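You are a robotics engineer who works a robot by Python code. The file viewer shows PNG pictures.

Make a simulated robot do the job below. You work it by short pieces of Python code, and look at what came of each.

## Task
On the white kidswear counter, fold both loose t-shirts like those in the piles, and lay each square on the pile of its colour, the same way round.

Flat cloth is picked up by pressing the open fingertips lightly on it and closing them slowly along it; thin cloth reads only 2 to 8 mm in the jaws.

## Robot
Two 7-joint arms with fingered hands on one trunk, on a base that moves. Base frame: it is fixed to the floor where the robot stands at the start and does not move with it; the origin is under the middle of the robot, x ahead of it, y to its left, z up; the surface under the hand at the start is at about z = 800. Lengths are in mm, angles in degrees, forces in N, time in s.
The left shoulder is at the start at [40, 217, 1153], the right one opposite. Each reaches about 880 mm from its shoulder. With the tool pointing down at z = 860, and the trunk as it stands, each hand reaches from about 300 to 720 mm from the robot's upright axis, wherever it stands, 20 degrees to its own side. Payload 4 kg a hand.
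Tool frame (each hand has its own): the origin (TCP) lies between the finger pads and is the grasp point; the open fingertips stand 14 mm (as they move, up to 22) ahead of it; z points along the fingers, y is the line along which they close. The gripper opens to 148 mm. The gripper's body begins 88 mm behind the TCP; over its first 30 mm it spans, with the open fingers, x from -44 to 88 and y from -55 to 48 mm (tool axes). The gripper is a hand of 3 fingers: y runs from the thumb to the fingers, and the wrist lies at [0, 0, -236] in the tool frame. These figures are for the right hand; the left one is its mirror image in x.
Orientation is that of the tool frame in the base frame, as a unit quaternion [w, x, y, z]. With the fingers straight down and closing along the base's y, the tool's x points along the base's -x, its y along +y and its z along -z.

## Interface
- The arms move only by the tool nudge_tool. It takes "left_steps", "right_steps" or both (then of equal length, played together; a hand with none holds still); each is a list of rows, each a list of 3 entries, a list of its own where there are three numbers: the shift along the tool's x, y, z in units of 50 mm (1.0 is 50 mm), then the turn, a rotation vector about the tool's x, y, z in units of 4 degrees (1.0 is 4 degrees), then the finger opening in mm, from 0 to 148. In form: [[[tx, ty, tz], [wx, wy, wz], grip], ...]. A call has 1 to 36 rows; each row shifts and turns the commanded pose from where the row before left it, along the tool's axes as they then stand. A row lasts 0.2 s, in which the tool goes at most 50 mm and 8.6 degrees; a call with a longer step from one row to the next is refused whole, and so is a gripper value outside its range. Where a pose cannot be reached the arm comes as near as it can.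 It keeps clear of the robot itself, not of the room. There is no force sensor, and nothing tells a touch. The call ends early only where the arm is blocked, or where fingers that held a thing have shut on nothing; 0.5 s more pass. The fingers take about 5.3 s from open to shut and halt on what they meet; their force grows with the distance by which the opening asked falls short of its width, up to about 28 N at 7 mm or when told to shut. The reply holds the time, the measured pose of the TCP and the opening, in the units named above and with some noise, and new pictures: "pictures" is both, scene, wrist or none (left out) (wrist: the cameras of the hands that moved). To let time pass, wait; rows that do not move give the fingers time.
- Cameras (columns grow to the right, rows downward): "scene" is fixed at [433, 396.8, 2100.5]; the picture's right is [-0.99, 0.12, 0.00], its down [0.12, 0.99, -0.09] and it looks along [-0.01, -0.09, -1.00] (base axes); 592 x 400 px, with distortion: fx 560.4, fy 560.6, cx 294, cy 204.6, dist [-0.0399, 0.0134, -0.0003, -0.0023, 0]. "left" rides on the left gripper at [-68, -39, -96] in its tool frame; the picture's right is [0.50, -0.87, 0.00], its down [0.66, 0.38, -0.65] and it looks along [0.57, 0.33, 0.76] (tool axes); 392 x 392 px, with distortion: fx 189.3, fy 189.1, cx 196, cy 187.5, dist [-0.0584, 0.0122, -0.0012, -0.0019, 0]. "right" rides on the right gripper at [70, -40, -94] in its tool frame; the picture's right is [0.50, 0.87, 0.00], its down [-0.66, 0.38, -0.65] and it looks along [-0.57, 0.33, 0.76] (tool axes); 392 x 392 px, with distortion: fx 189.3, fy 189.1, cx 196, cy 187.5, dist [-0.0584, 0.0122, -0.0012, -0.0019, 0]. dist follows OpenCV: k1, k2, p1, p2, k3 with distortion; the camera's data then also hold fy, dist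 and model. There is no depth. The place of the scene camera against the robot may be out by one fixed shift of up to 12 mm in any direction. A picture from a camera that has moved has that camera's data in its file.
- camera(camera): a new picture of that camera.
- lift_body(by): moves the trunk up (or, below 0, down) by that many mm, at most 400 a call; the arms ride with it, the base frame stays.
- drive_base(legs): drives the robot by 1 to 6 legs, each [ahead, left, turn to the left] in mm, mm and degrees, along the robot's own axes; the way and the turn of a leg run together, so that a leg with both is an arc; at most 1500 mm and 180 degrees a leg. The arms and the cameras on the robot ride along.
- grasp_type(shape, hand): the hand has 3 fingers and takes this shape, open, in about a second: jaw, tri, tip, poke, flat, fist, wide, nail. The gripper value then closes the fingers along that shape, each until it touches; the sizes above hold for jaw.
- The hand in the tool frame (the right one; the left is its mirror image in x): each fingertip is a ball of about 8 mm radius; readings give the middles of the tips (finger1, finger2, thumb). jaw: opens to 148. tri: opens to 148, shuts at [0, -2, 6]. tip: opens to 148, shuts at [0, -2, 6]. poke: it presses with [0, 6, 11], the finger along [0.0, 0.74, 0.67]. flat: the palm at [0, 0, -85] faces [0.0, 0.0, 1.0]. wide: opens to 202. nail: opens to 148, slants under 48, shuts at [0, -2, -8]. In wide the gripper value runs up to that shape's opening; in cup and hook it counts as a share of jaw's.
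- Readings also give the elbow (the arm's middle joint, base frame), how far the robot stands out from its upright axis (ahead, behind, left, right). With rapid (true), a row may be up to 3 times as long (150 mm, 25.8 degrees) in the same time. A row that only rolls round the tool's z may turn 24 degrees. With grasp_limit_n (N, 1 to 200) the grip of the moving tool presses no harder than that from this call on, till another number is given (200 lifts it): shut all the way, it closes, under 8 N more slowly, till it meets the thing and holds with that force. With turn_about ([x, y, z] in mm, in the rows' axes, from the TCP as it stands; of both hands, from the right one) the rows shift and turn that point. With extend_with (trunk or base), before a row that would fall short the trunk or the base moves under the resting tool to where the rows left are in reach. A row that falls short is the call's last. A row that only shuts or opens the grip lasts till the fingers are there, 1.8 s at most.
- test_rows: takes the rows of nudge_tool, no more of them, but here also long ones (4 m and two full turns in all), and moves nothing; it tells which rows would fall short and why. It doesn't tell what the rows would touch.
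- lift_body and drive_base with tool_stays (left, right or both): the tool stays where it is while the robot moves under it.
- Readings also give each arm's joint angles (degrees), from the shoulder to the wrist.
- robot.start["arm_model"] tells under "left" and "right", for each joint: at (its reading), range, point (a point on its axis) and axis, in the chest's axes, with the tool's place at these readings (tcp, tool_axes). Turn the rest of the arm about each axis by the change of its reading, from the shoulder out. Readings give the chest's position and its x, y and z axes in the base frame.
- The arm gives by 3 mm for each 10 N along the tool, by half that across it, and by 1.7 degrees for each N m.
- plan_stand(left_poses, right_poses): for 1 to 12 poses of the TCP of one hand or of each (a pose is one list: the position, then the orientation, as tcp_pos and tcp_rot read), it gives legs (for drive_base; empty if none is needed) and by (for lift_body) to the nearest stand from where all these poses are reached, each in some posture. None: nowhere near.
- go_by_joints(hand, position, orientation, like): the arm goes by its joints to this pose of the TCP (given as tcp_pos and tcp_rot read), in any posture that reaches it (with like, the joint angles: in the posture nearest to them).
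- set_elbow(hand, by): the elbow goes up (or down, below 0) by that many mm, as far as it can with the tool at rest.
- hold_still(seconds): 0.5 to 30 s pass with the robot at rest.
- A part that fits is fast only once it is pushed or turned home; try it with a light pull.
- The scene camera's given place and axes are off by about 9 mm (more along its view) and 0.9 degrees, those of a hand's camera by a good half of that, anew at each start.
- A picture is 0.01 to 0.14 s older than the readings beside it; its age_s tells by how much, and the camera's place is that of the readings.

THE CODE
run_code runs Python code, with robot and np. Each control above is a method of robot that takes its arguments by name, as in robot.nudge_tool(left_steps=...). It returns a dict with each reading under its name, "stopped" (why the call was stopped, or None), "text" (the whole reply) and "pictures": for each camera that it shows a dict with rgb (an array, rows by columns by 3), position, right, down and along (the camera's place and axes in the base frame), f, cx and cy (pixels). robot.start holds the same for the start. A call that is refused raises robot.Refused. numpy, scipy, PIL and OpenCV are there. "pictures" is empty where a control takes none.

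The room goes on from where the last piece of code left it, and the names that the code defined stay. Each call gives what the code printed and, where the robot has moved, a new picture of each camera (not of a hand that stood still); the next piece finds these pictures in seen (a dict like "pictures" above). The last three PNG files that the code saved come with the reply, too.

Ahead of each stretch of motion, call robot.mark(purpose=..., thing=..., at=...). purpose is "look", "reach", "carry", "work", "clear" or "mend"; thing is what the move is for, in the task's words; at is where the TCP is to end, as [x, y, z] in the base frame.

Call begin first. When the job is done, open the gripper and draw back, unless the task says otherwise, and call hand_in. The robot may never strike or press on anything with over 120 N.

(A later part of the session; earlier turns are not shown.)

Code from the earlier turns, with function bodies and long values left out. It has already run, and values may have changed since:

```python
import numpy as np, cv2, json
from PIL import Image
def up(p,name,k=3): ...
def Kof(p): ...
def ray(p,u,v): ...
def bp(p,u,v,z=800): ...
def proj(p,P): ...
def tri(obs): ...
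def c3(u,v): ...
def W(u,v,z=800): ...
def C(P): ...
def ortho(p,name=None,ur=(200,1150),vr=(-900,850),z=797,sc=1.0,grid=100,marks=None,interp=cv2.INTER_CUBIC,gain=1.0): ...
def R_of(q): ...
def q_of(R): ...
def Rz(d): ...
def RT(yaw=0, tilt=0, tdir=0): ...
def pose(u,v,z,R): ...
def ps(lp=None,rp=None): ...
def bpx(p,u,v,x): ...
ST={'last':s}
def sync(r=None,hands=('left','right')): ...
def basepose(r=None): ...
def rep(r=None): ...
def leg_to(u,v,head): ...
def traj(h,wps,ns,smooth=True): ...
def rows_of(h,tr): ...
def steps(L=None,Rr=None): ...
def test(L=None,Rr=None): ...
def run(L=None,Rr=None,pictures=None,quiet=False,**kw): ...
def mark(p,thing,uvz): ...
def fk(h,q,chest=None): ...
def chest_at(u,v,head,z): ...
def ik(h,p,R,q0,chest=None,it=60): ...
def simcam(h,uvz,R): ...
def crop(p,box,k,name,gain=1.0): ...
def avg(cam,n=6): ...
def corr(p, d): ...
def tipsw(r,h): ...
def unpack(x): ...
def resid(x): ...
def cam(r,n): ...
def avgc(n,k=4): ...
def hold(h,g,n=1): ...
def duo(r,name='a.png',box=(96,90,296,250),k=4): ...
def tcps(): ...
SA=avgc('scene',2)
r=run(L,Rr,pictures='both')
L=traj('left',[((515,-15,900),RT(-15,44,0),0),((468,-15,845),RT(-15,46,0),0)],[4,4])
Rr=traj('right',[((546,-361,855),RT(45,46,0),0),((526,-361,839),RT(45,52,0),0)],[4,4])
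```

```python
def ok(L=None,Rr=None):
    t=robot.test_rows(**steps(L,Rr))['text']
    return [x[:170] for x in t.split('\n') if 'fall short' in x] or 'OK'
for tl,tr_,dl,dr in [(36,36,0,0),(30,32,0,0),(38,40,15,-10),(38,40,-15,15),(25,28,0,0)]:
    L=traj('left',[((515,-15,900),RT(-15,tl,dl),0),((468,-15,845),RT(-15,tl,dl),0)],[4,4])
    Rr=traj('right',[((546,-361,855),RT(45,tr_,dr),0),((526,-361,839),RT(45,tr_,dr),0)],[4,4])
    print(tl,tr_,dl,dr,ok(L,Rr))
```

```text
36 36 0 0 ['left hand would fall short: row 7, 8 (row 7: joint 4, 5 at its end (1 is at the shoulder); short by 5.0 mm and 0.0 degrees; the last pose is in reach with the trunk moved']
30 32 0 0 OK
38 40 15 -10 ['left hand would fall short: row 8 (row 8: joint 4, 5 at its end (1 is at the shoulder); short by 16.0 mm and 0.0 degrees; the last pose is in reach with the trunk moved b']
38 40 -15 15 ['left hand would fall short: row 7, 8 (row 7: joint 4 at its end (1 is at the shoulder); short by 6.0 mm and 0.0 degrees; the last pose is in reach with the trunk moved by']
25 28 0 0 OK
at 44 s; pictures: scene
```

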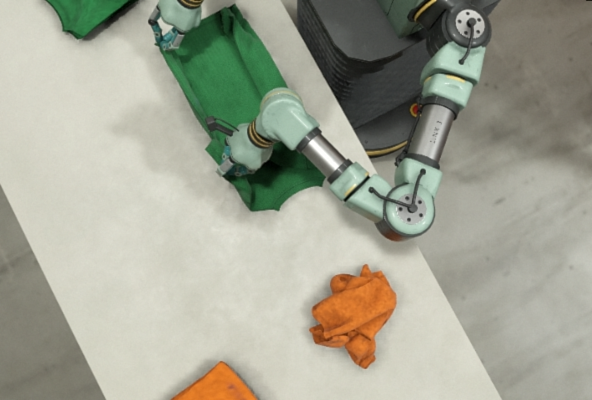

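```python
L=traj('left',[((515,-15,900),RT(-15,33,0),0),((468,-15,845),RT(-15,28,0),0)],[4,4])
Rr=traj('right',[((546,-361,855),RT(45,37,0),0),((526,-361,839),RT(45,37,0),0)],[4,4])
print(ok(L,Rr))
r=run(L,Rr,pictures='both')
SA=avgc('scene',2)
_=ortho(SA,'a.png',ur=(300,700),vr=(-450,200),z=806,sc=2.2,grid=50,marks=tcps(),gain=1.2)
```

```text
OK
t 46.5 stopped None base [  30.  -215.7   -0.7] chest z 1072.7
  left uvz [466.2 -15.7 845.6] err [-1.8 -0.7  0.6] ang 0.2 open 0.0 tipz [835.7 830.8 830.9] q [92, 51, -98, 142, -155, 104, -44] elb [ 326.  261. 1081.]
  right uvz [ 523.2 -362.5  840.3] err [-2.8 -1.5  1.3] ang 0.2 open 0.4 tipz [823.6 829.9 830.7] q [95, 37, -106, 133, -164, 101, 116] elb [ 374. -634. 1094.]
at 47 s; pictures: scene, right, left, a.png
```

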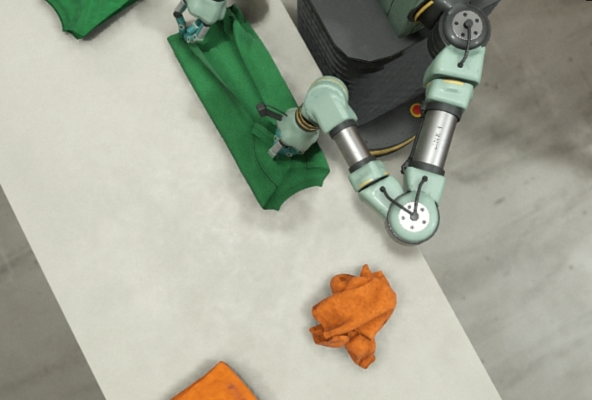

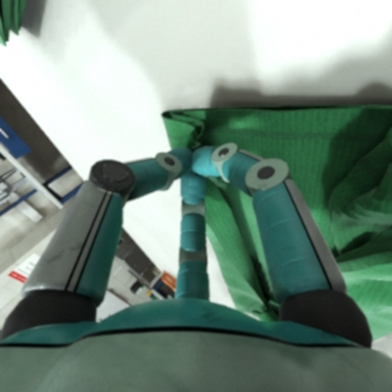

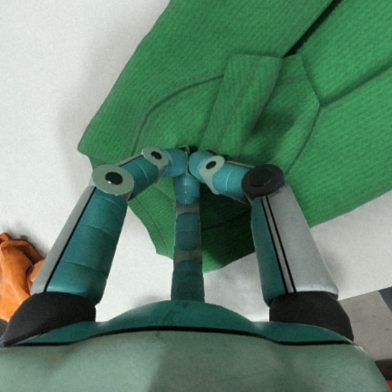

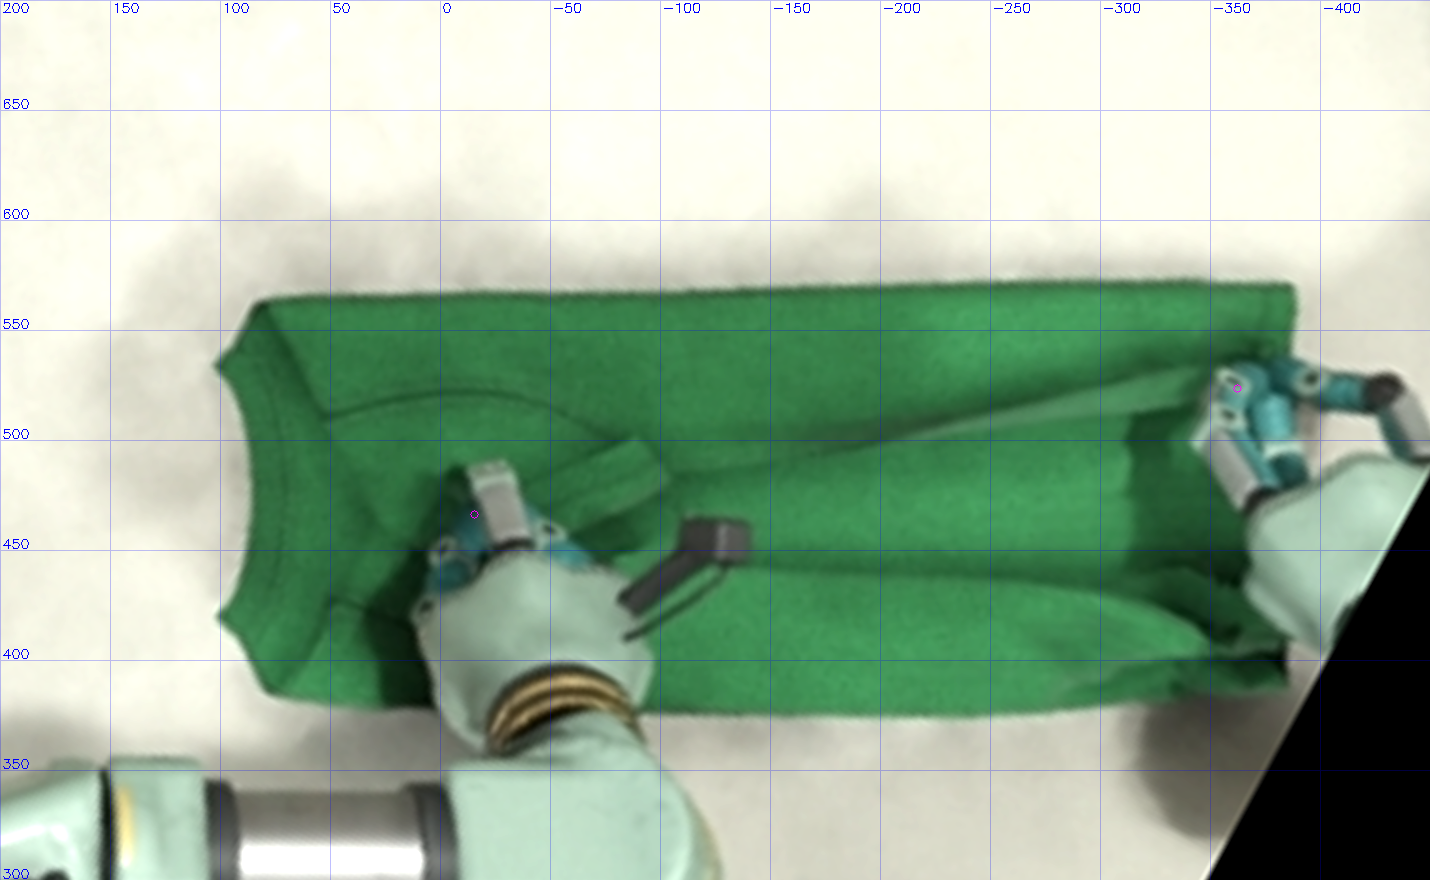

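```python
mark('clear','green t-shirt, far flap',(420,-14,900))
L=traj('left',[((461,-15,834),RT(-15,26,0),0),((455,-15,835),RT(-15,25,0),36),((425,-15,842),RT(-12,18,0),44),((410,-25,900),RT(0,5,0),44)],[2,5,3,3])
Rr=traj('right',[((519,-363,829),RT(45,35,0),0),((513,-364,831),RT(45,33,0),36),((485,-366,836),RT(38,25,0),44),((450,-360,900),RT(20,8,0),44)],[2,5,3,3])
print(ok(L,Rr))
r=run(L,Rr,pictures='both')
SA=avgc('scene',2)
_=ortho(SA,'a.png',ur=(300,700),vr=(-450,200),z=806,sc=2.2,grid=50,marks=tcps(),gain=1.2)
```

```text
OK
t 51.5 stopped None base [  30.  -215.7   -0.7] chest z 1072.7
  left uvz [408.5 -25.3 901. ] err [-1.5 -0.3  1. ] ang 0.3 open 44.2 tipz [889.  884.9 886.5] q [98, 48, -86, 133, -122, 115, -42] elb [ 337.  248. 1114.]
  right uvz [ 448.1 -361.5  900.1] err [-1.9 -1.5  0.1] ang 0.3 open 42.8 tipz [882.5 889.2 887.2] q [98, 38, -87, 126, -125, 112, 120] elb [ 370. -637. 1119.]
at 51 s; pictures: scene, right, left, a.png
```

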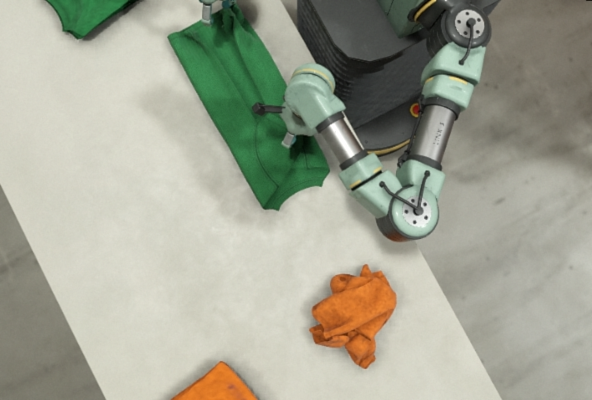

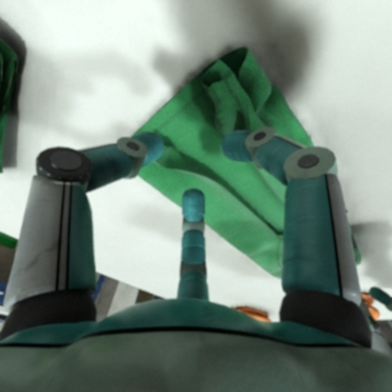

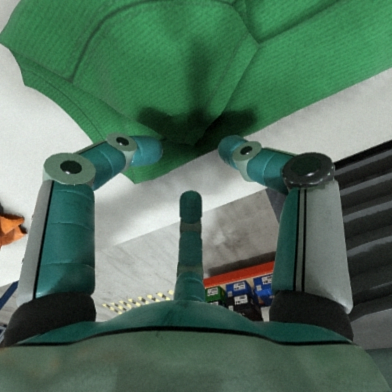

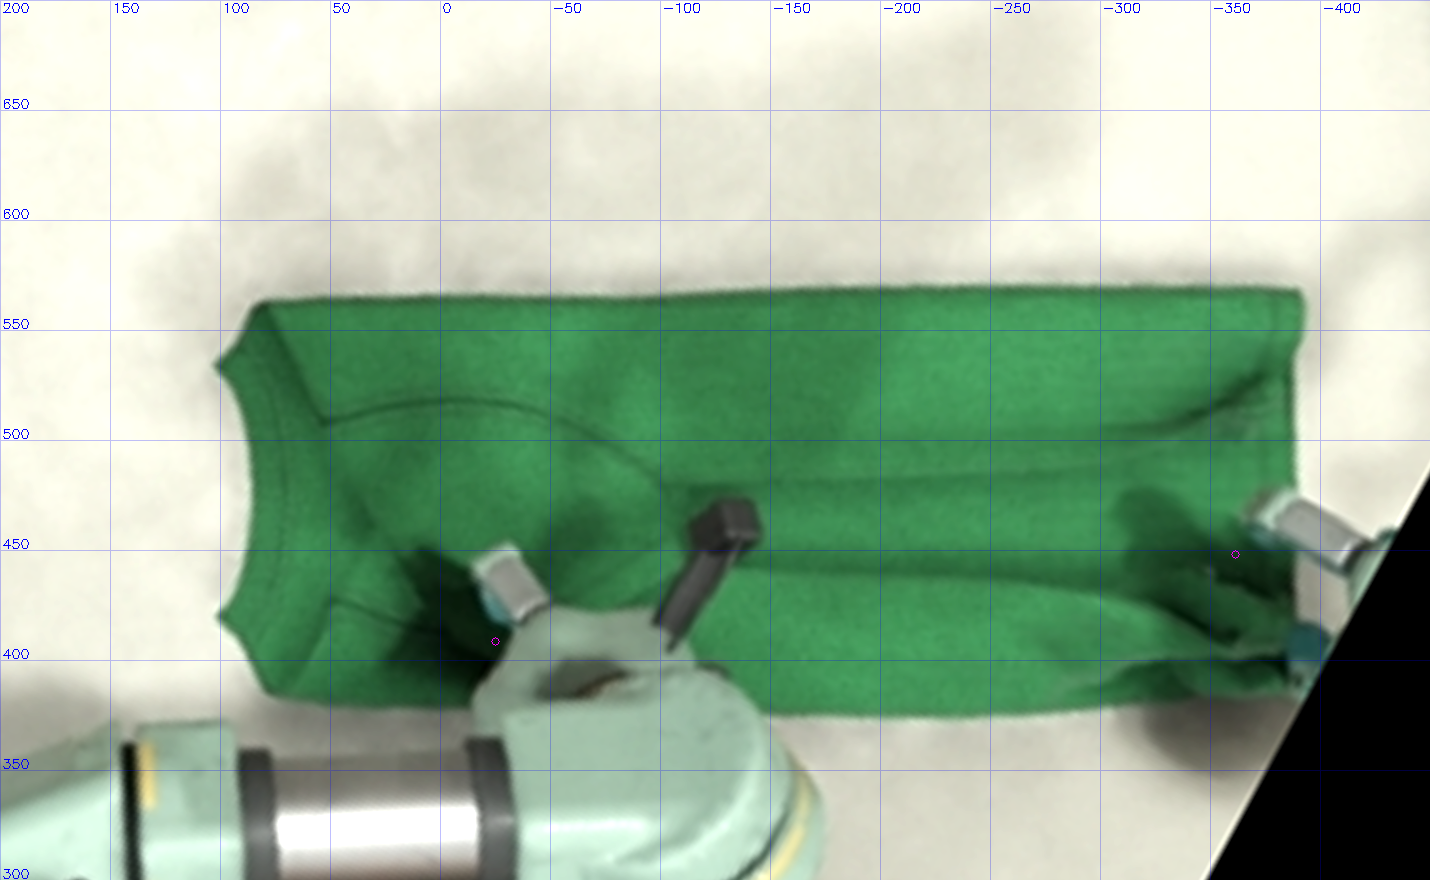

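```python
OFF={'left':W(-1.2,-0.7,1.1),'right':W(-1.7,-1.3,1.1)}
def drive(u,v,head,**kw):
    r=robot.drive_base(legs=[leg_to(u,v,head)],**kw); ST['last']=r; sync(); 
    if r['stopped']: print(r['text'])
    rep(); return r
mark('reach','green t-shirt, hem corners',(551,-373,814))
r=drive(28,-160,-35,tool_stays='right')
```

```text
t 57.0 stopped None base [  30.1 -161.8  -35. ] chest z 1072.7
  left uvz [ 449.  -220.6  900.4] err [0. 0. 0.] ang 0.0 open 44.2 tipz [888.4 884.4 885.8] q [98, 48, -86, 133, -122, 115, -42] elb [ 545.   44. 1114.]
  right uvz [ 447.4 -366.   900. ] err [0. 0. 0.] ang 0.0 open 42.8 tipz [882.5 889.3 886.9] q [99, 6, -90, 96, -120, 103, 94] elb [ 228. -576. 1131.]
at 57 s; pictures: scene, right, left
```

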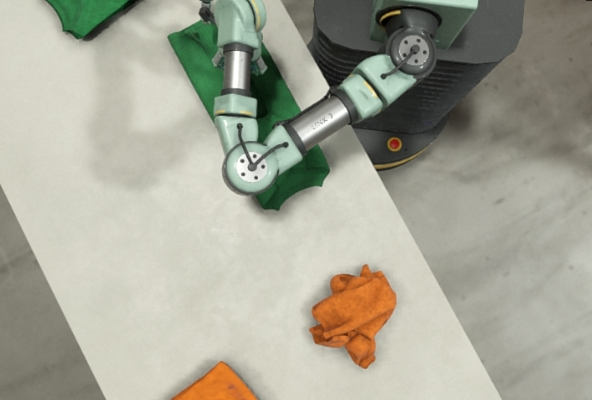

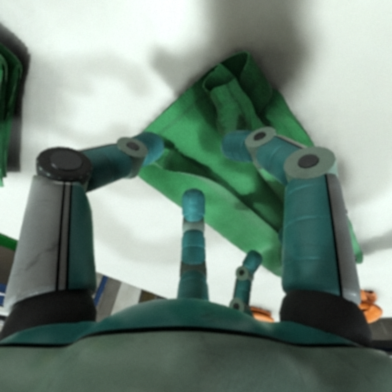

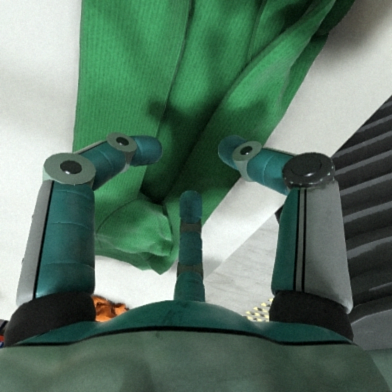

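```python
L=traj('left',[((552,-373,858),RT(45,0),44)],[10])
Rr=traj('right',[((403,-369,858),RT(-45,0),44)],[10])
o=ok(L,Rr); print(o)
if o=='OK':
    r=run(L,Rr,pictures='both')
    LA=avgc('left',2); RA=avgc('right',2)
    a=ortho(LA,None,ur=(340,620),vr=(-450,-280),z=807,sc=4,grid=50,marks=tcps()); b=ortho(RA,None,ur=(340,620),vr=(-450,-280),z=807,sc=4,grid=50,marks=tcps())
    Image.fromarray(np.hstack([a,b])).save('a.png')
```

```text
OK
t 59.5 stopped None base [  30.1 -161.9  -35. ] chest z 1072.7
  left uvz [ 551.5 -372.6  858.1] err [-0.5  0.4  0.1] ang 0.0 open 45.0 tipz [844.  844.1 844.1] q [88, 26, -83, 87, -132, 119, 10] elb [ 541.  -93. 1067.]
  right uvz [ 403.  -369.   857.8] err [-0.   0.  -0.2] ang 0.2 open 42.9 tipz [844.2 844.2 843.4] q [90, 7, -86, 100, -128, 116, 154] elb [ 226. -585. 1076.]
at 60 s; pictures: scene, right, left, a.png
```

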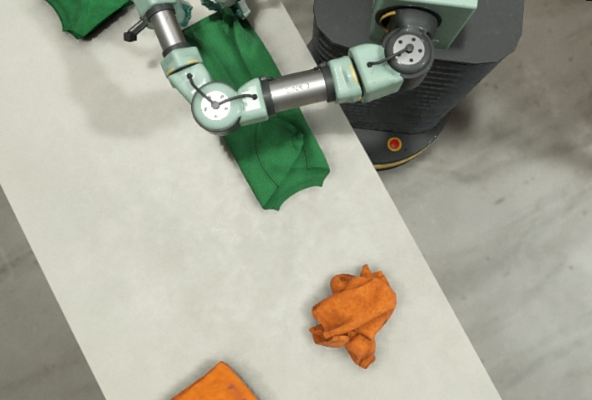

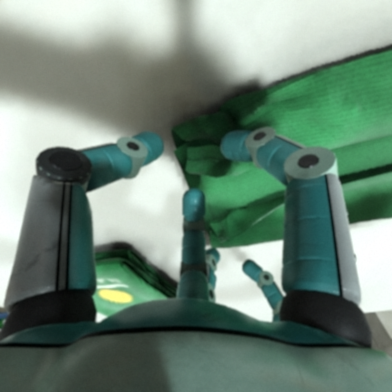

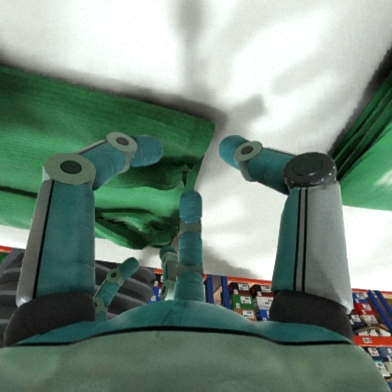

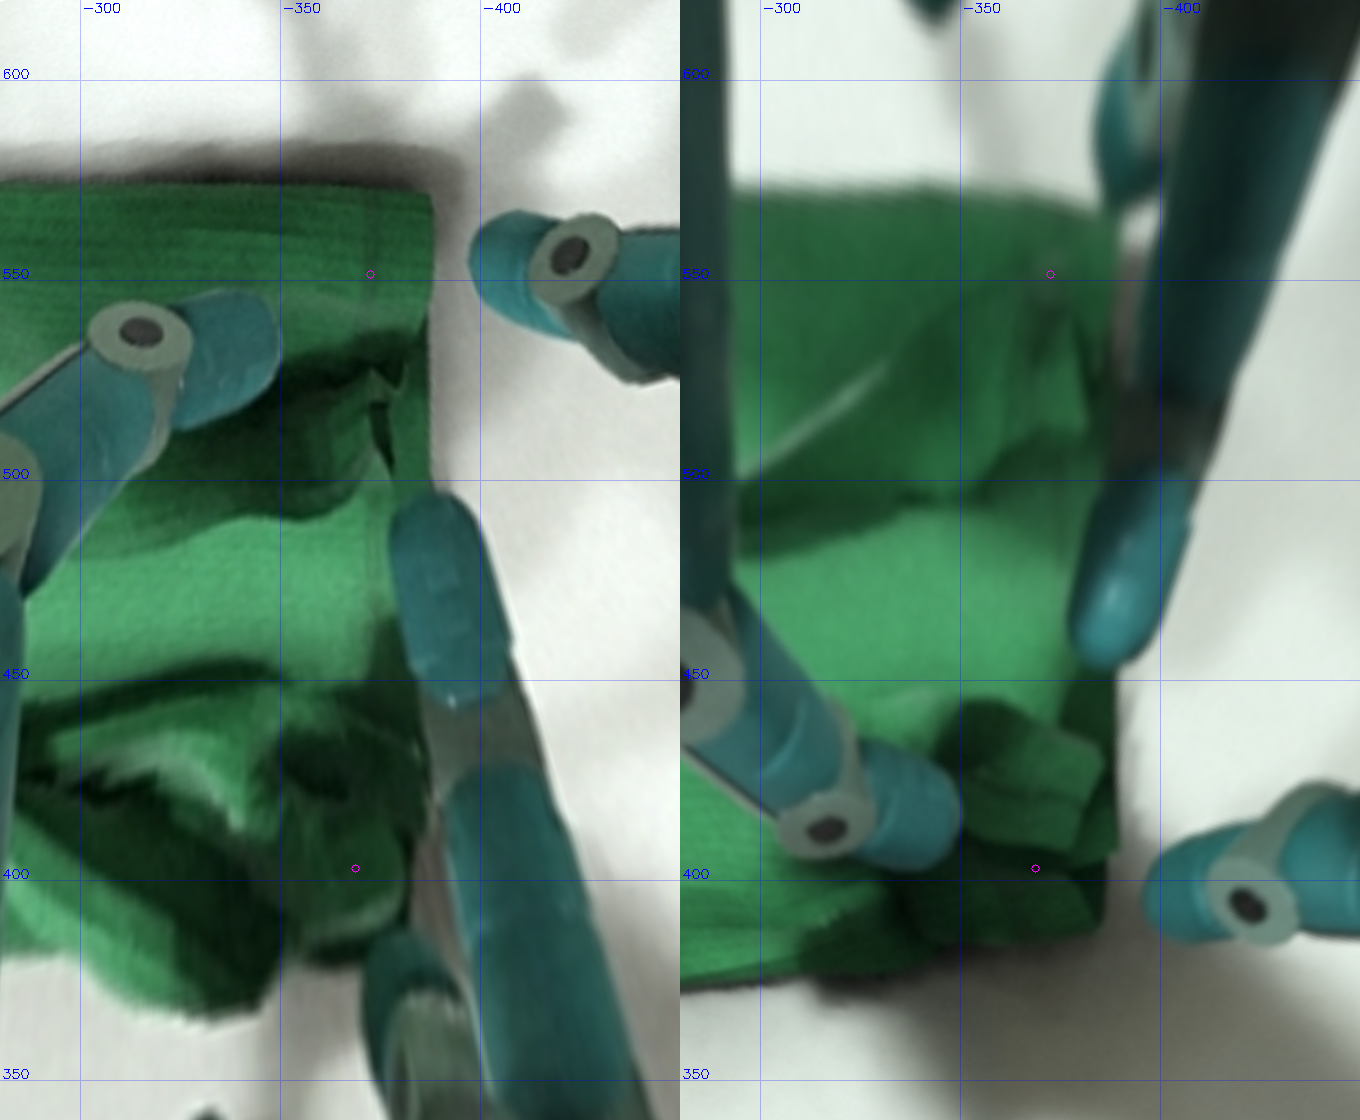

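```python
L=traj('left',[((554,-371,826),RT(45,4,160),44),((554,-371,814),None,44)],[3,2])
Rr=traj('right',[((402,-369,826),RT(-45,4,20),44),((402,-369,814),None,44)],[3,2])
print(ok(L,Rr)); r=run(L,Rr)
L=traj('left',[((545,-365,814),None,0),((545,-365,814),None,0)],[8,2],smooth=False)
Rr=traj('right',[((411,-363,814),None,0),((411,-363,814),None,0)],[8,2],smooth=False)
o=ok(L,Rr); print(o)
if o=='OK':
    r=run(L,Rr,pictures='both'); duo(r)
```

```text
OK
t 61.1 stopped None base [  30.1 -161.9  -35. ] chest z 1072.0
  left uvz [ 553.9 -371.   816.3] err [-0.1  0.   2.3] ang 0.2 open 45.2 tipz [803.4 804.  800.1] q [83, 26, -82, 82, -133, 117, 6] elb [ 539.  -97. 1038.]
  right uvz [ 402.1 -368.7  816.8] err [0.1 0.3 2.8] ang 0.1 open 43.6 tipz [803.3 805.1 800.4] q [84, 9, -86, 104, -134, 111, 159] elb [ 215. -596. 1038.]
OK
t 63.6 stopped None base [  30.1 -161.8  -35. ] chest z 1071.9
  left uvz [ 544.9 -366.   816.9] err [-0.1 -1.   2.9] ang 0.2 open 1.2 tipz [802.8 803.7 802.3] q [83, 27, -82, 85, -133, 118, 8] elb [ 540.  -91. 1036.]
  right uvz [ 411.  -363.1  816.7] err [ 0.  -0.1  2.7] ang 0.2 open 1.6 tipz [802.7 804.5 802.3] q [84, 8, -86, 102, -133, 110, 158] elb [ 222. -588. 1038.]
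at 64 s; pictures: scene, right, left, a.png
```

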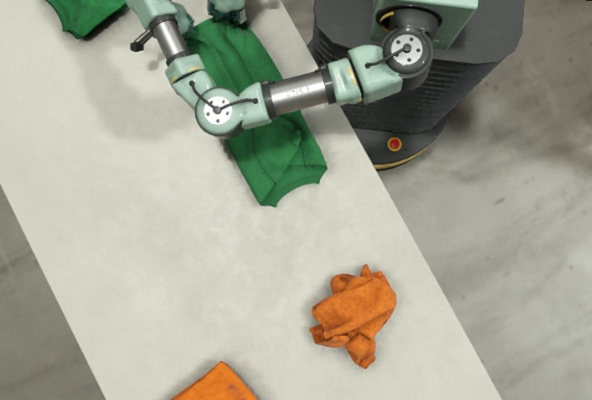

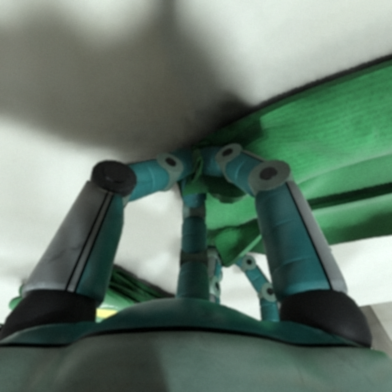

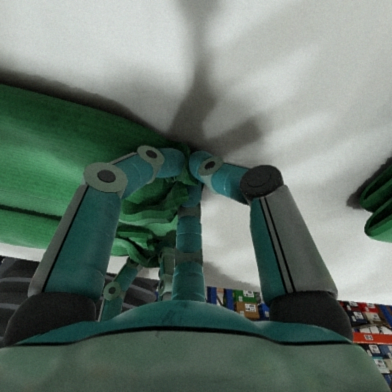

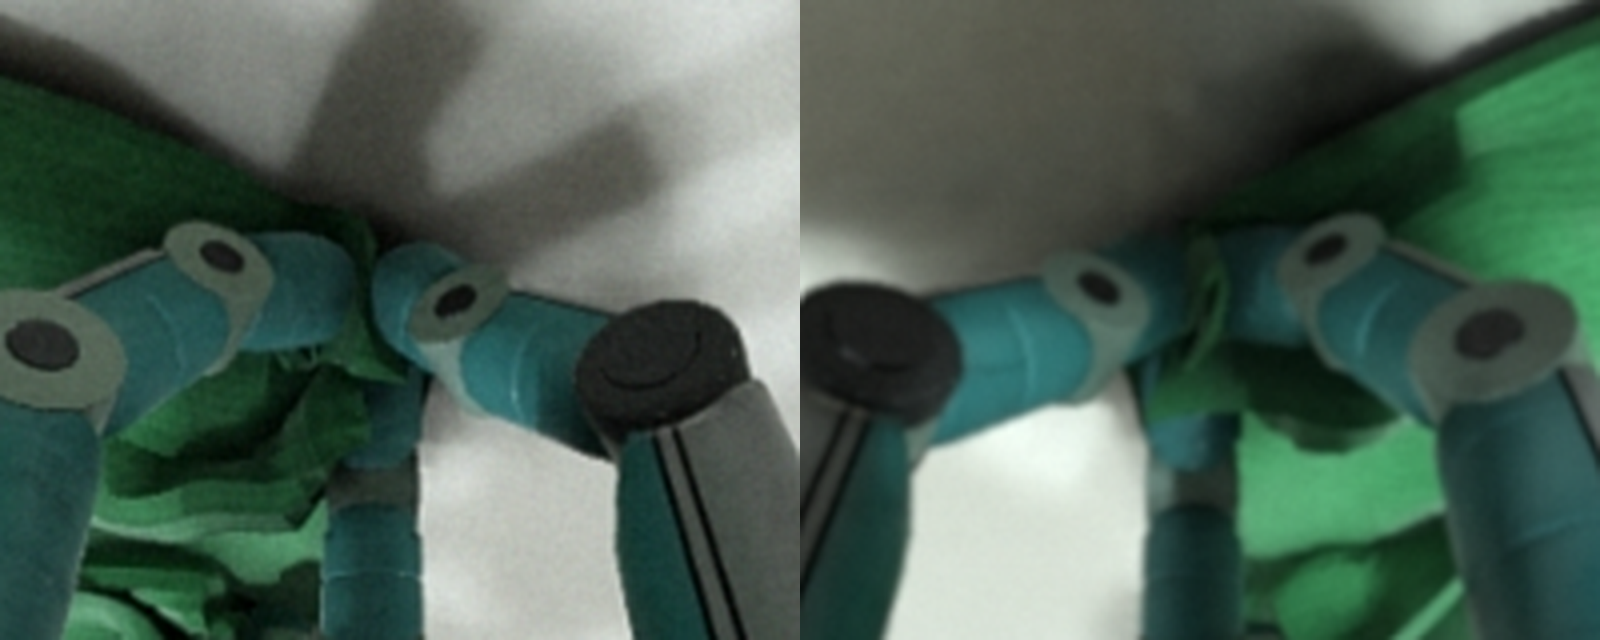

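```python
SA=avgc('scene',2)
_=ortho(SA,'a.png',ur=(300,700),vr=(-450,200),z=806,sc=2.0,grid=50,marks=tcps(),gain=1.2)
def follow(h,poses,chest,q=None):
    q=np.array(ST['last'][h+'_joint angles']) if q is None else q; worst=0
    for p,R in poses:
        q,e,a=ik(h,p,R,q,chest); worst=max(worst,e+a)
    return q,worst
def tilted(yaw,tu,tv):
    # fingers lean tu deg toward +u and tv deg toward +v
    return RT(yaw,np.hypot(tu,tv),np.degrees(np.arctan2(tv,tu)))
for bv in (10,70,130,190):
    ch=chest_at(30,bv,-35,1072)
    out=[]
    for h,u,yaw,tu in (('left',545,45,-6),('right',411,-45,6)):
        q,w=follow(h,[(W(u,v,z),tilted(yaw,tu,tv)) for v,z,tv in [(bv-130,980,-10),(0,950,-25),(50,840,-35)]],ch)
        out.append((np.round(q).astype(int).tolist(),round(w,1)))
    print(bv,out)
```

```text
10 [([48, 85, -54, 120, -93, 67, -2], np.float64(0.2)), ([76, -7, -82, 113, -160, 127, 158], np.float64(155.9))]
70 [([48, 74, -48, 119, -105, 76, 7], np.float64(0.2)), ([94, -7, -91, 101, -128, 112, 158], np.float64(124.4))]
130 [([52, 62, -48, 117, -115, 83, 12], np.float64(0.2)), ([99, -15, -96, 95, -130, 129, 164], np.float64(79.9))]
190 [([56, 52, -51, 112, -122, 87, 15], np.float64(0.2)), ([101, -22, -107, 93, -139, 128, 167], np.float64(0.0))]
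at 65 s; pictures: a.png
```

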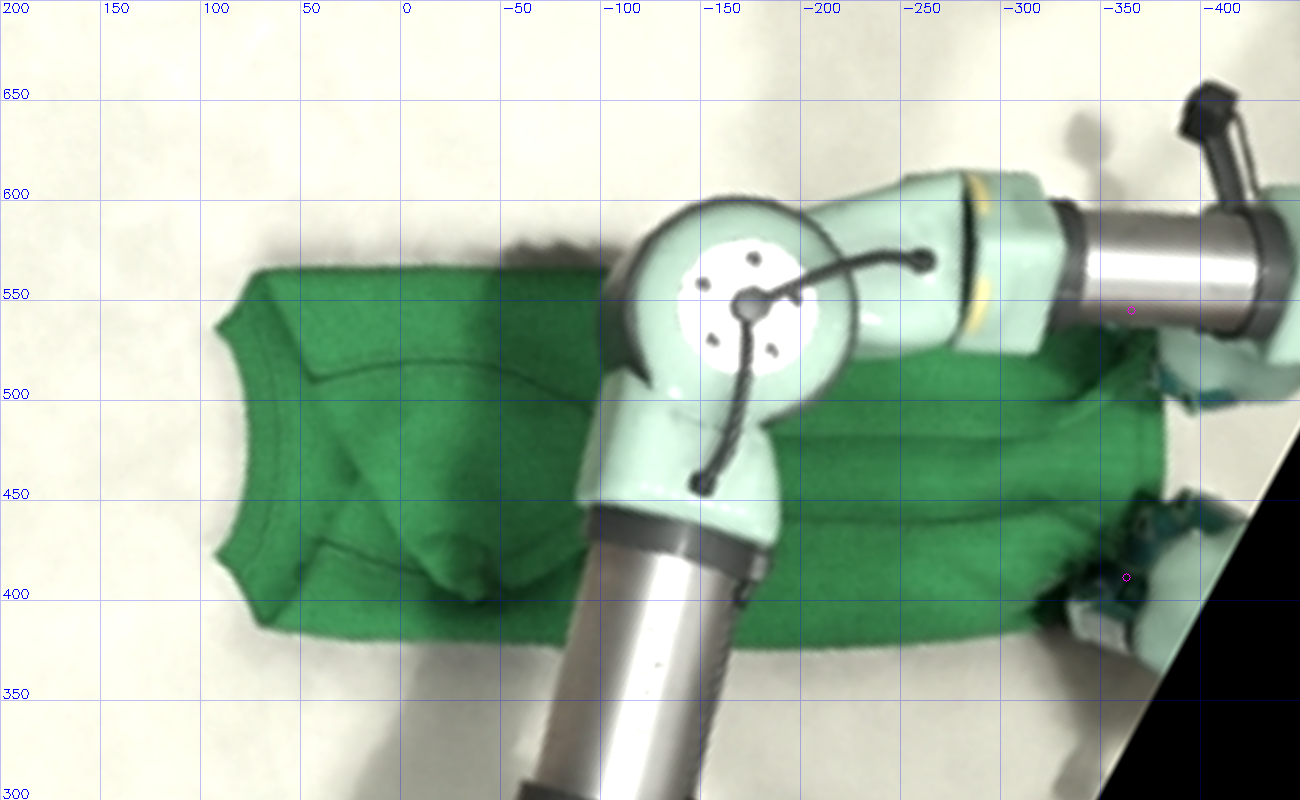

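```python
def both(vz,sep=(545,411)):
    return ([((sep[0],v,z),tilted(45,-6,tv),0) for v,z,tv in vz],[((sep[1],v,z),tilted(-45,6,tv),0) for v,z,tv in vz])
for v,z,tv in [(-215,975,-5),(-195,990,-5),(-180,1000,0),(-160,1010,0)]:
    a,b=both([(-335,865,0),(v,z,tv)]); print(v,z,tv,ok(traj('left',a,[3,7]),traj('right',b,[3,7])))
for bv,hd in [(-20,-10),(10,-10),(30,-15),(-20,0),(0,0),(60,-20),(-40,5)]:
    ch=chest_at(30,bv,hd,1072); out=[]
    for h,u,yaw,tu in (('left',545,45,-6),('right',411,-45,6)):
        q=None; res=[]
        for v,z,tv in [(-195,990,-5),(-150,1010,-12),(-50,935,-20),(50,840,-20),(50,840,-30)]:
            q,w=follow(h,[(W(u,v,z),tilted(yaw,tu,tv))],ch,q); res.append((int(q[1]),int(q[3]),int(q[6]),round(w)))
        out.append(res)
    print(bv,hd,out)
```

```text
-215 975 -5 OK
-195 990 -5 OK
-180 1000 0 OK
-160 1010 0 OK
-20 -10 [[(-4, 51, -19, 0), (7, 67, -12, 0), (27, 91, -7, 0), (42, 99, -13, 0), (45, 100, -15, 0)], [(28, 108, 157, 33), (18, 104, 157, 46), (-6, 88, 157, 65), (-22, 63, 157, 94), (-22, 70, 157, 69)]]
10 -10 [[(-11, 41, -23, 0), (2, 61, -13, 0), (23, 88, -5, 0), (38, 98, -10, 0), (41, 99, -12, 0)], [(32, 118, 163, 0), (21, 114, 166, 0), (0, 107, 165, 0), (-16, 85, 165, 16), (-21, 84, 169, 0)]]
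30 -15 [[(-7, 44, -19, 0), (5, 64, -9, 0), (27, 92, -1, 0), (42, 102, -6, 0), (46, 103, -7, 0)], [(29, 115, 156, 0), (19, 111, 159, 0), (0, 105, 165, 0), (-18, 84, 165, 16), (-18, 90, 170, 16)]]
-20 0 [[(-19, 35, -27, 6), (-7, 52, -20, 0), (15, 80, -11, 0), (29, 89, -16, 0), (33, 90, -18, 0)], [(42, 115, 157, 41), (30, 111, 157, 56), (4, 93, 157, 74), (-20, 64, 157, 72), (-22, 64, 157, 79)]]
0 0 [[(-9, 56, -6, 37), (-11, 46, -21, 0), (13, 78, -8, 0), (27, 88, -11, 0), (32, 89, -14, 0)], [(45, 117, 157, 36), (33, 113, 157, 52), (8, 96, 157, 73), (-16, 68, 157, 74), (-21, 67, 157, 73)]]
60 -20 [[(-5, 43, -17, 0), (8, 64, -6, 0), (29, 93, 2, 0), (45, 105, -1, 0), (48, 107, -1, 0)], [(28, 110, 153, 0), (18, 108, 156, 0), (0, 105, 165, 0), (-16, 94, 169, 0), (-16, 94, 161, 23)]]
-40 5 [[(-9, 57, -9, 36), (-11, 48, -24, 0), (11, 76, -14, 0), (25, 84, -19, 0), (29, 84, -23, 0)], [(45, 118, 157, 46), (32, 112, 157, 60), (6, 92, 157, 74), (-20, 60, 157, 68), (-22, 60, 157, 70)]]
at 65 s; pictures: scene
```

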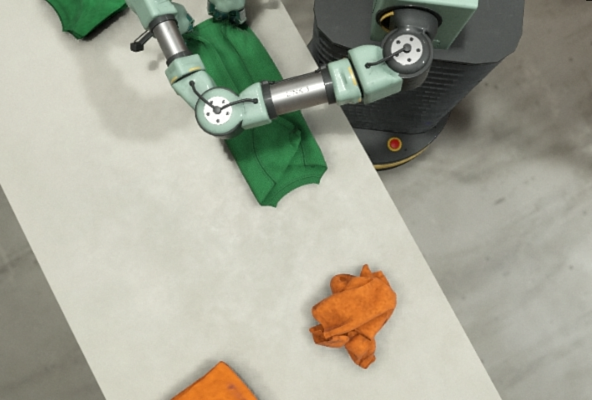

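```python
def both(vz,sep=(545,411),yl=45,yr=-35,g=0):
    return ([((sep[0],v,z),tilted(yl,-6,tv),g) for v,z,tv in vz],[((sep[1],v,z),tilted(yr,6,tv),g) for v,z,tv in vz])
mark('work','green t-shirt, hem onto collar',(545,50,840))
a,b=both([(-345,850,0),(-265,940,0),(-165,1003,-3)])
L=traj('left',a,[2,4,4]); Rr=traj('right',b,[2,4,4]); o=ok(L,Rr); print(o)
if o=='OK':
    r=run(L,Rr,pictures='wrist')
```

```text
OK
t 67.8 stopped None base [  30.1 -161.8  -35. ] chest z 1071.9
  left uvz [ 545.  -165.  1003.7] err [-0.  -0.   0.7] ang 0.3 open 1.3 tipz [988.7 990.5 989.3] q [106, 57, -80, 106, -119, 136, -6] elb [ 527.  105. 1141.]
  right uvz [ 410.2 -164.7 1003.9] err [-0.8  0.3  0.9] ang 0.4 open 1.4 tipz [989.  992.3 989.9] q [110, -21, -76, 85, -122, 123, 156] elb [ 279. -410. 1191.]
at 68 s; pictures: scene, right, left
```

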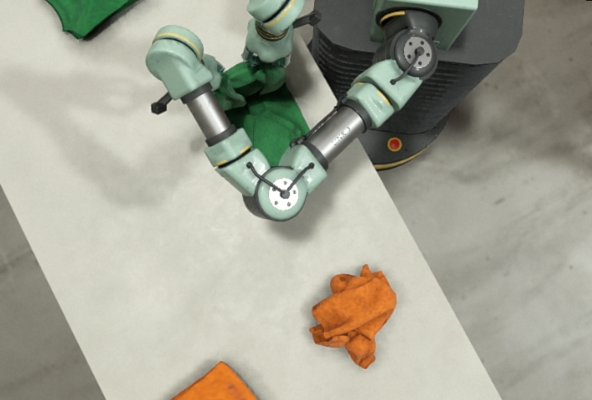

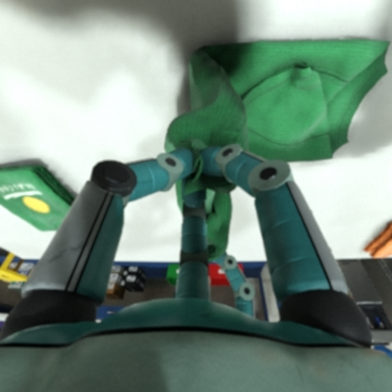

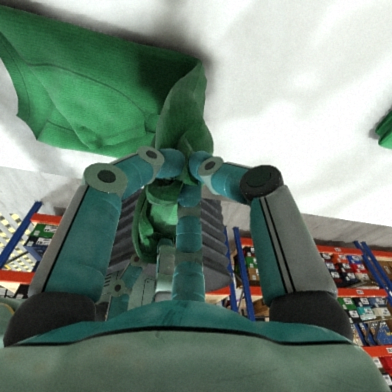

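```python
r=drive(28,90,-25,tool_stays='both')
a,b=both([(-55,925,-16),(45,842,-26)])
L=traj('left',a,[5,5]); Rr=traj('right',b,[5,5]); print(ok(L,Rr))
LA=avgc('left',2); RA=avgc('right',2)
a=ortho(LA,None,ur=(340,620),vr=(-250,130),z=805,sc=2.2,grid=50,marks=tcps()); b=ortho(RA,None,ur=(340,620),vr=(-250,130),z=805,sc=2.2,grid=50,marks=tcps())
Image.fromarray(np.hstack([a,b])).save('a.png')
```

```text
t 73.5 stopped None base [ 25.2  89.6 -25.1] chest z 1072.0
  left uvz [ 544.8 -167.1 1003.6] err [0. 0. 0.] ang 0.0 open 1.3 tipz [988.6 990.4 989.2] q [105, 2, -86, 50, -120, 128, -14] elb [ 465.  100. 1172.]
  right uvz [ 410.3 -166.9 1003.7] err [0. 0. 0.] ang 0.0 open 1.4 tipz [988.8 991.4 989.2] q [107, 24, -81, 105, -121, 124, 140] elb [ 219. -371. 1180.]
OK
at 74 s; pictures: scene, a.png
```

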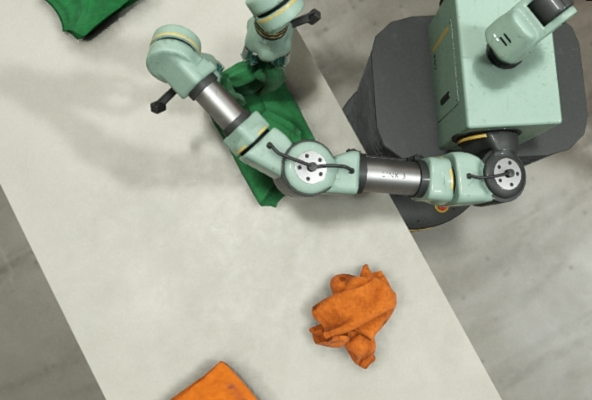

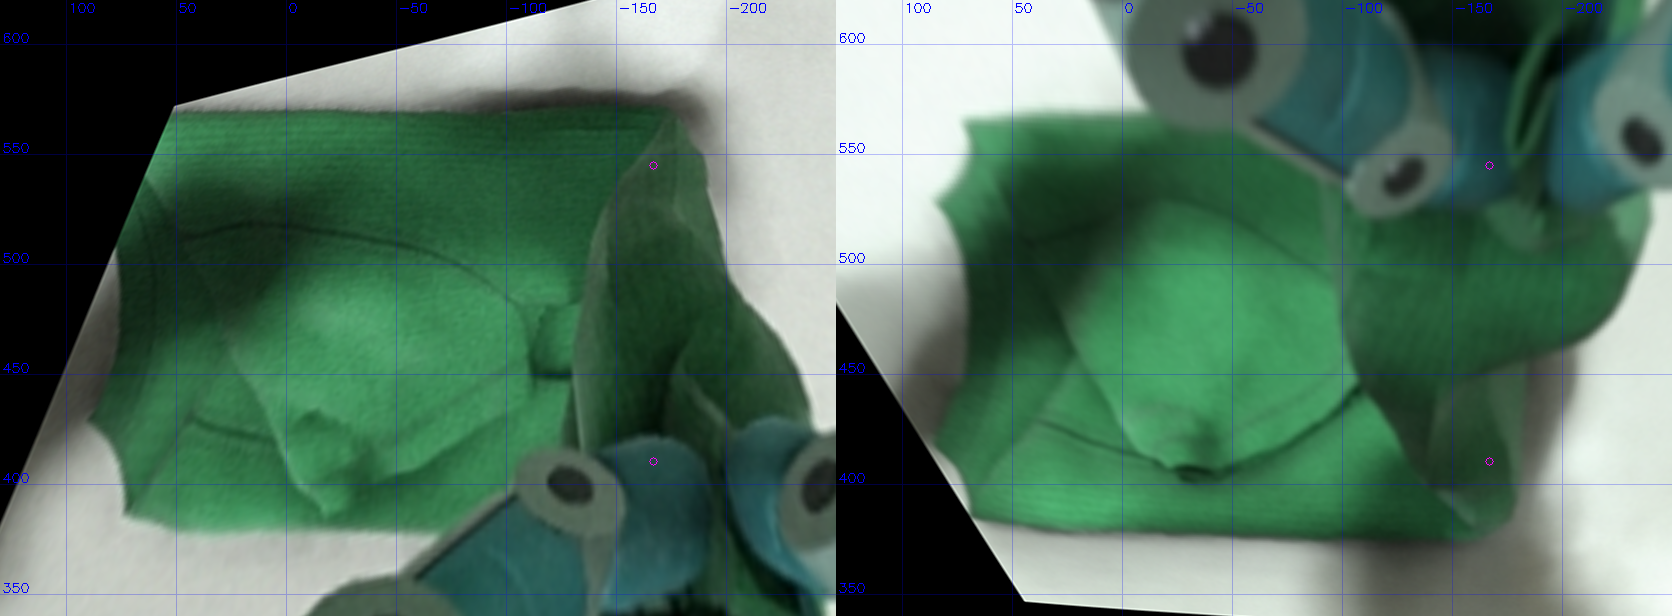

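```python
a,b=both([(-60,925,-16),(38,846,-26)])
L=traj('left',a,[5,5]); Rr=traj('right',b,[5,5])
r=run(L,Rr,pictures='both')
SA=avgc('scene',2)
_=ortho(SA,'a.png',ur=(300,700),vr=(-300,200),z=812,sc=2.4,grid=50,marks=tcps(),gain=1.2)
```

```text
t 76.2 stopped None base [ 25.2  89.5 -25.1] chest z 1071.8
  left uvz [544.4  39.3 845.7] err [-0.6  1.3 -0.3] ang 0.2 open 1.4 tipz [827.3 833.9 833.9] q [68, 50, -62, 109, -119, 96, 6] elb [485. 403. 992.]
  right uvz [410.8  38.3 845.7] err [-0.2  0.3 -0.3] ang 0.3 open 1.4 tipz [827.3 833.9 834.1] q [99, -20, -100, 93, -136, 128, 165] elb [ 334. -128. 1119.]
at 76 s; pictures: scene, right, left, a.png
```

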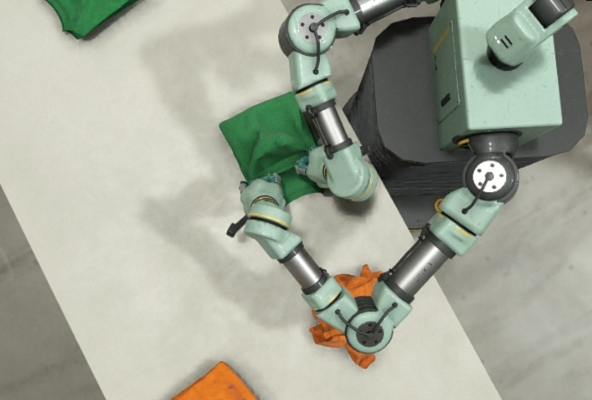

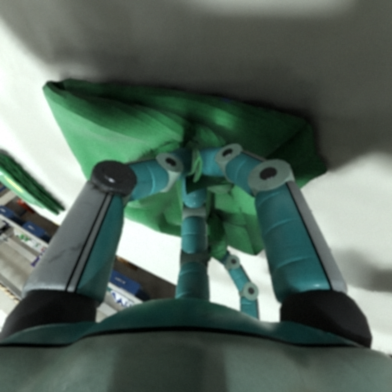

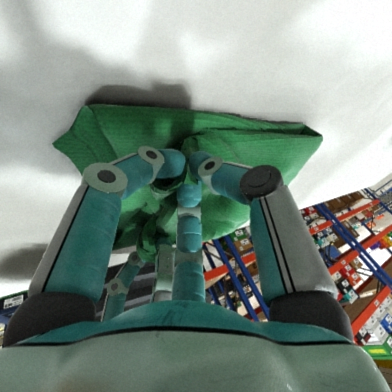

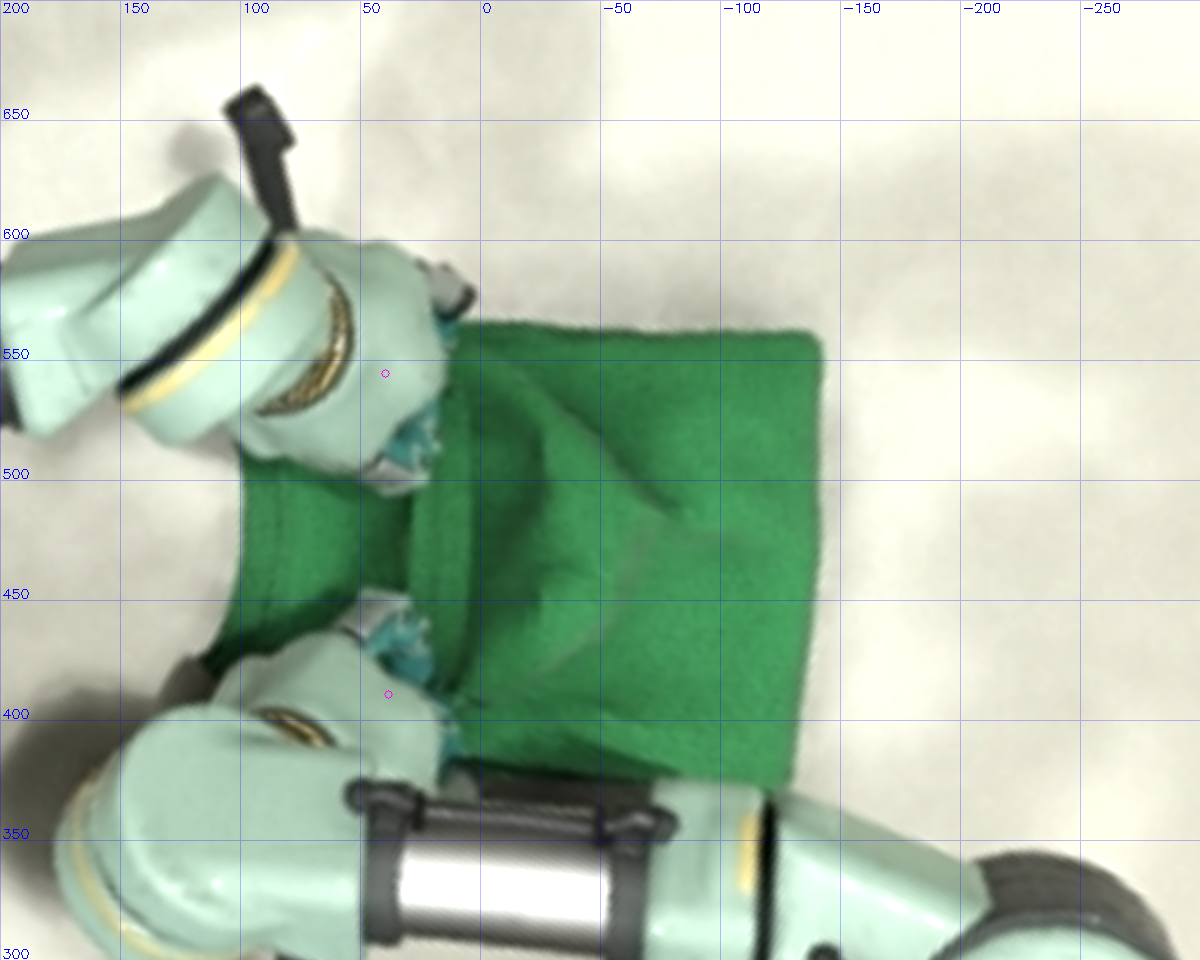

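```python
mark('clear','green t-shirt, hem',(555,75,900))
L=traj('left',[((547,44,836),tilted(45,-6,-24),0),((552,49,838),tilted(45,-6,-23),36),((560,80,843),tilted(42,-5,-14),50),((560,70,900),tilted(30,-4,0),50)],[2,5,3,3])
Rr=traj('right',[((409,44,836),tilted(-35,6,-24),0),((404,49,838),tilted(-35,6,-23),36),((396,80,843),tilted(-30,5,-14),50),((396,70,900),tilted(-20,4,0),50)],[2,5,3,3])
o=ok(L,Rr); print(o)
if o=='OK':
    r=run(L,Rr,pictures='both')
    SA=avgc('scene',2)
    _=ortho(SA,'a.png',ur=(300,700),vr=(-300,200),z=812,sc=2.4,grid=50,marks=tcps(),gain=1.2)
```

```text
OK
t 79.4 stopped None base [ 25.2  89.5 -25.1] chest z 1071.8
  left uvz [560.5  72.3 899.9] err [ 0.5  2.3 -0.1] ang 0.3 open 49.9 tipz [884.4 888.7 884.9] q [94, 42, -83, 100, -124, 123, -18] elb [ 513.  344. 1094.]
  right uvz [395.6  71.8 900. ] err [-0.4  1.8 -0. ] ang 0.2 open 49.7 tipz [884.8 888.6 885.2] q [94, -8, -82, 103, -129, 119, 156] elb [ 328. -201. 1103.]
at 79 s; pictures: scene, right, left, a.png
```

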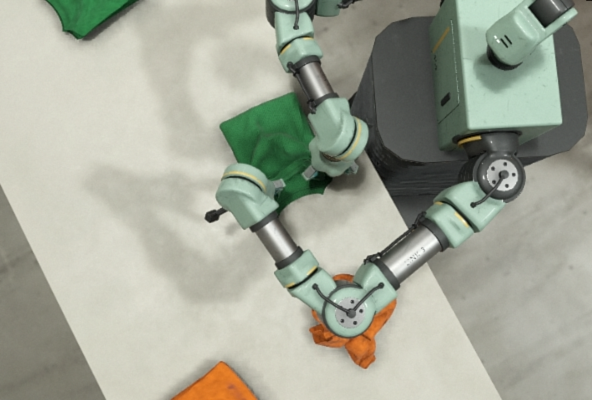

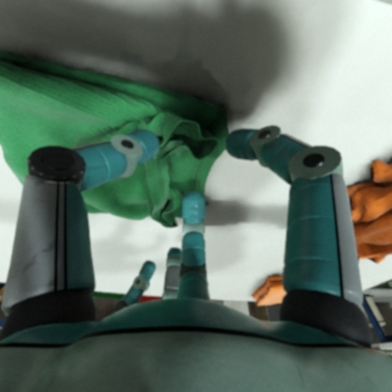

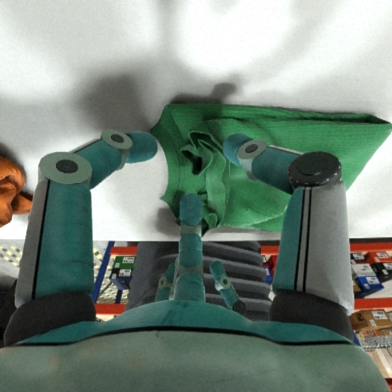

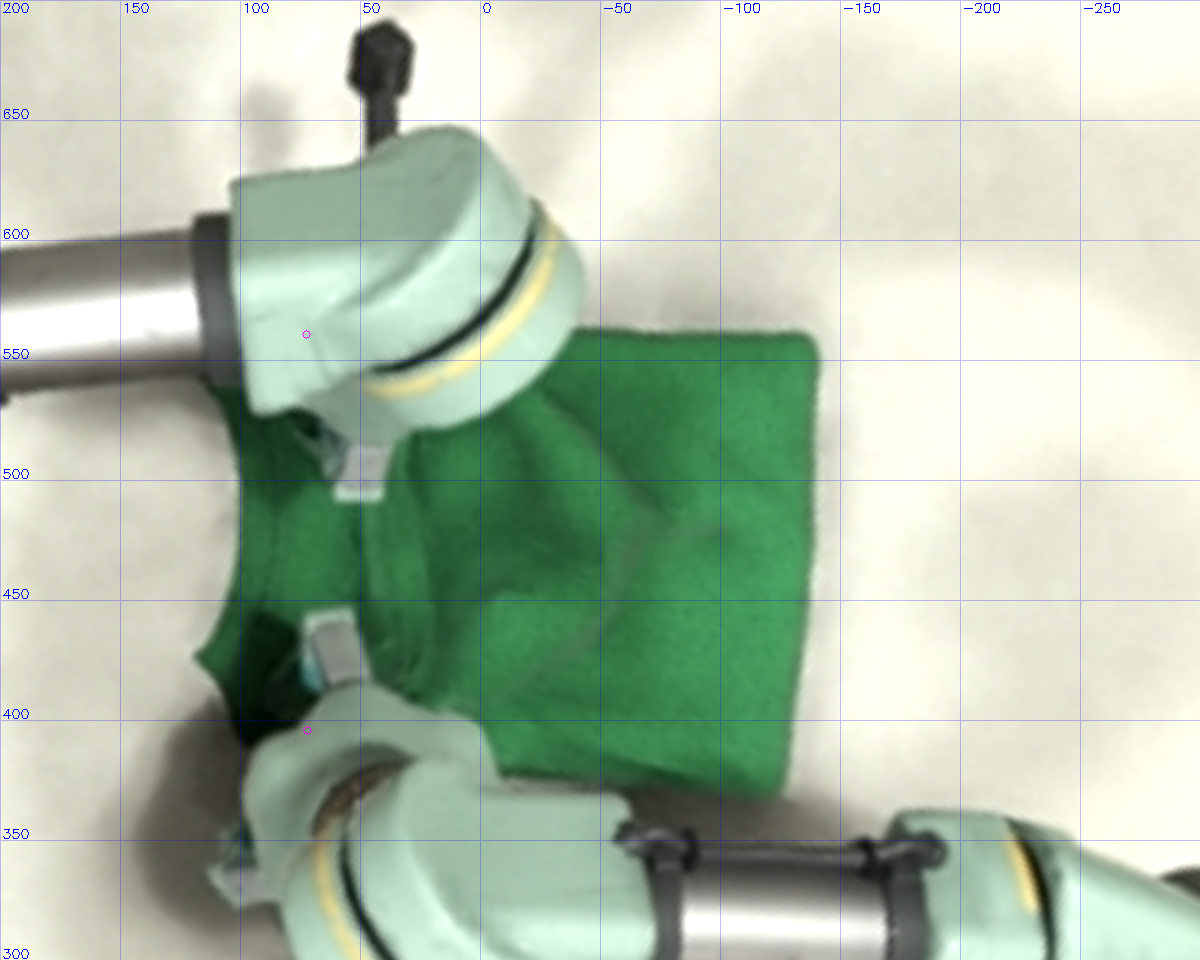

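```python
LA=avgc('left',4); RA=avgc('right',4)
crop(LA,(130,80,392,260),6,'a.png',1.3); crop(RA,(0,40,262,250),6,'b.png',1.2)
print(C(LA['position']),C(RA['position']))
```

```text
[643.26057512  69.1888192  991.53018243] [316.60867825  59.96945078 988.65808215]
at 79 s; pictures: a.png, b.png
```

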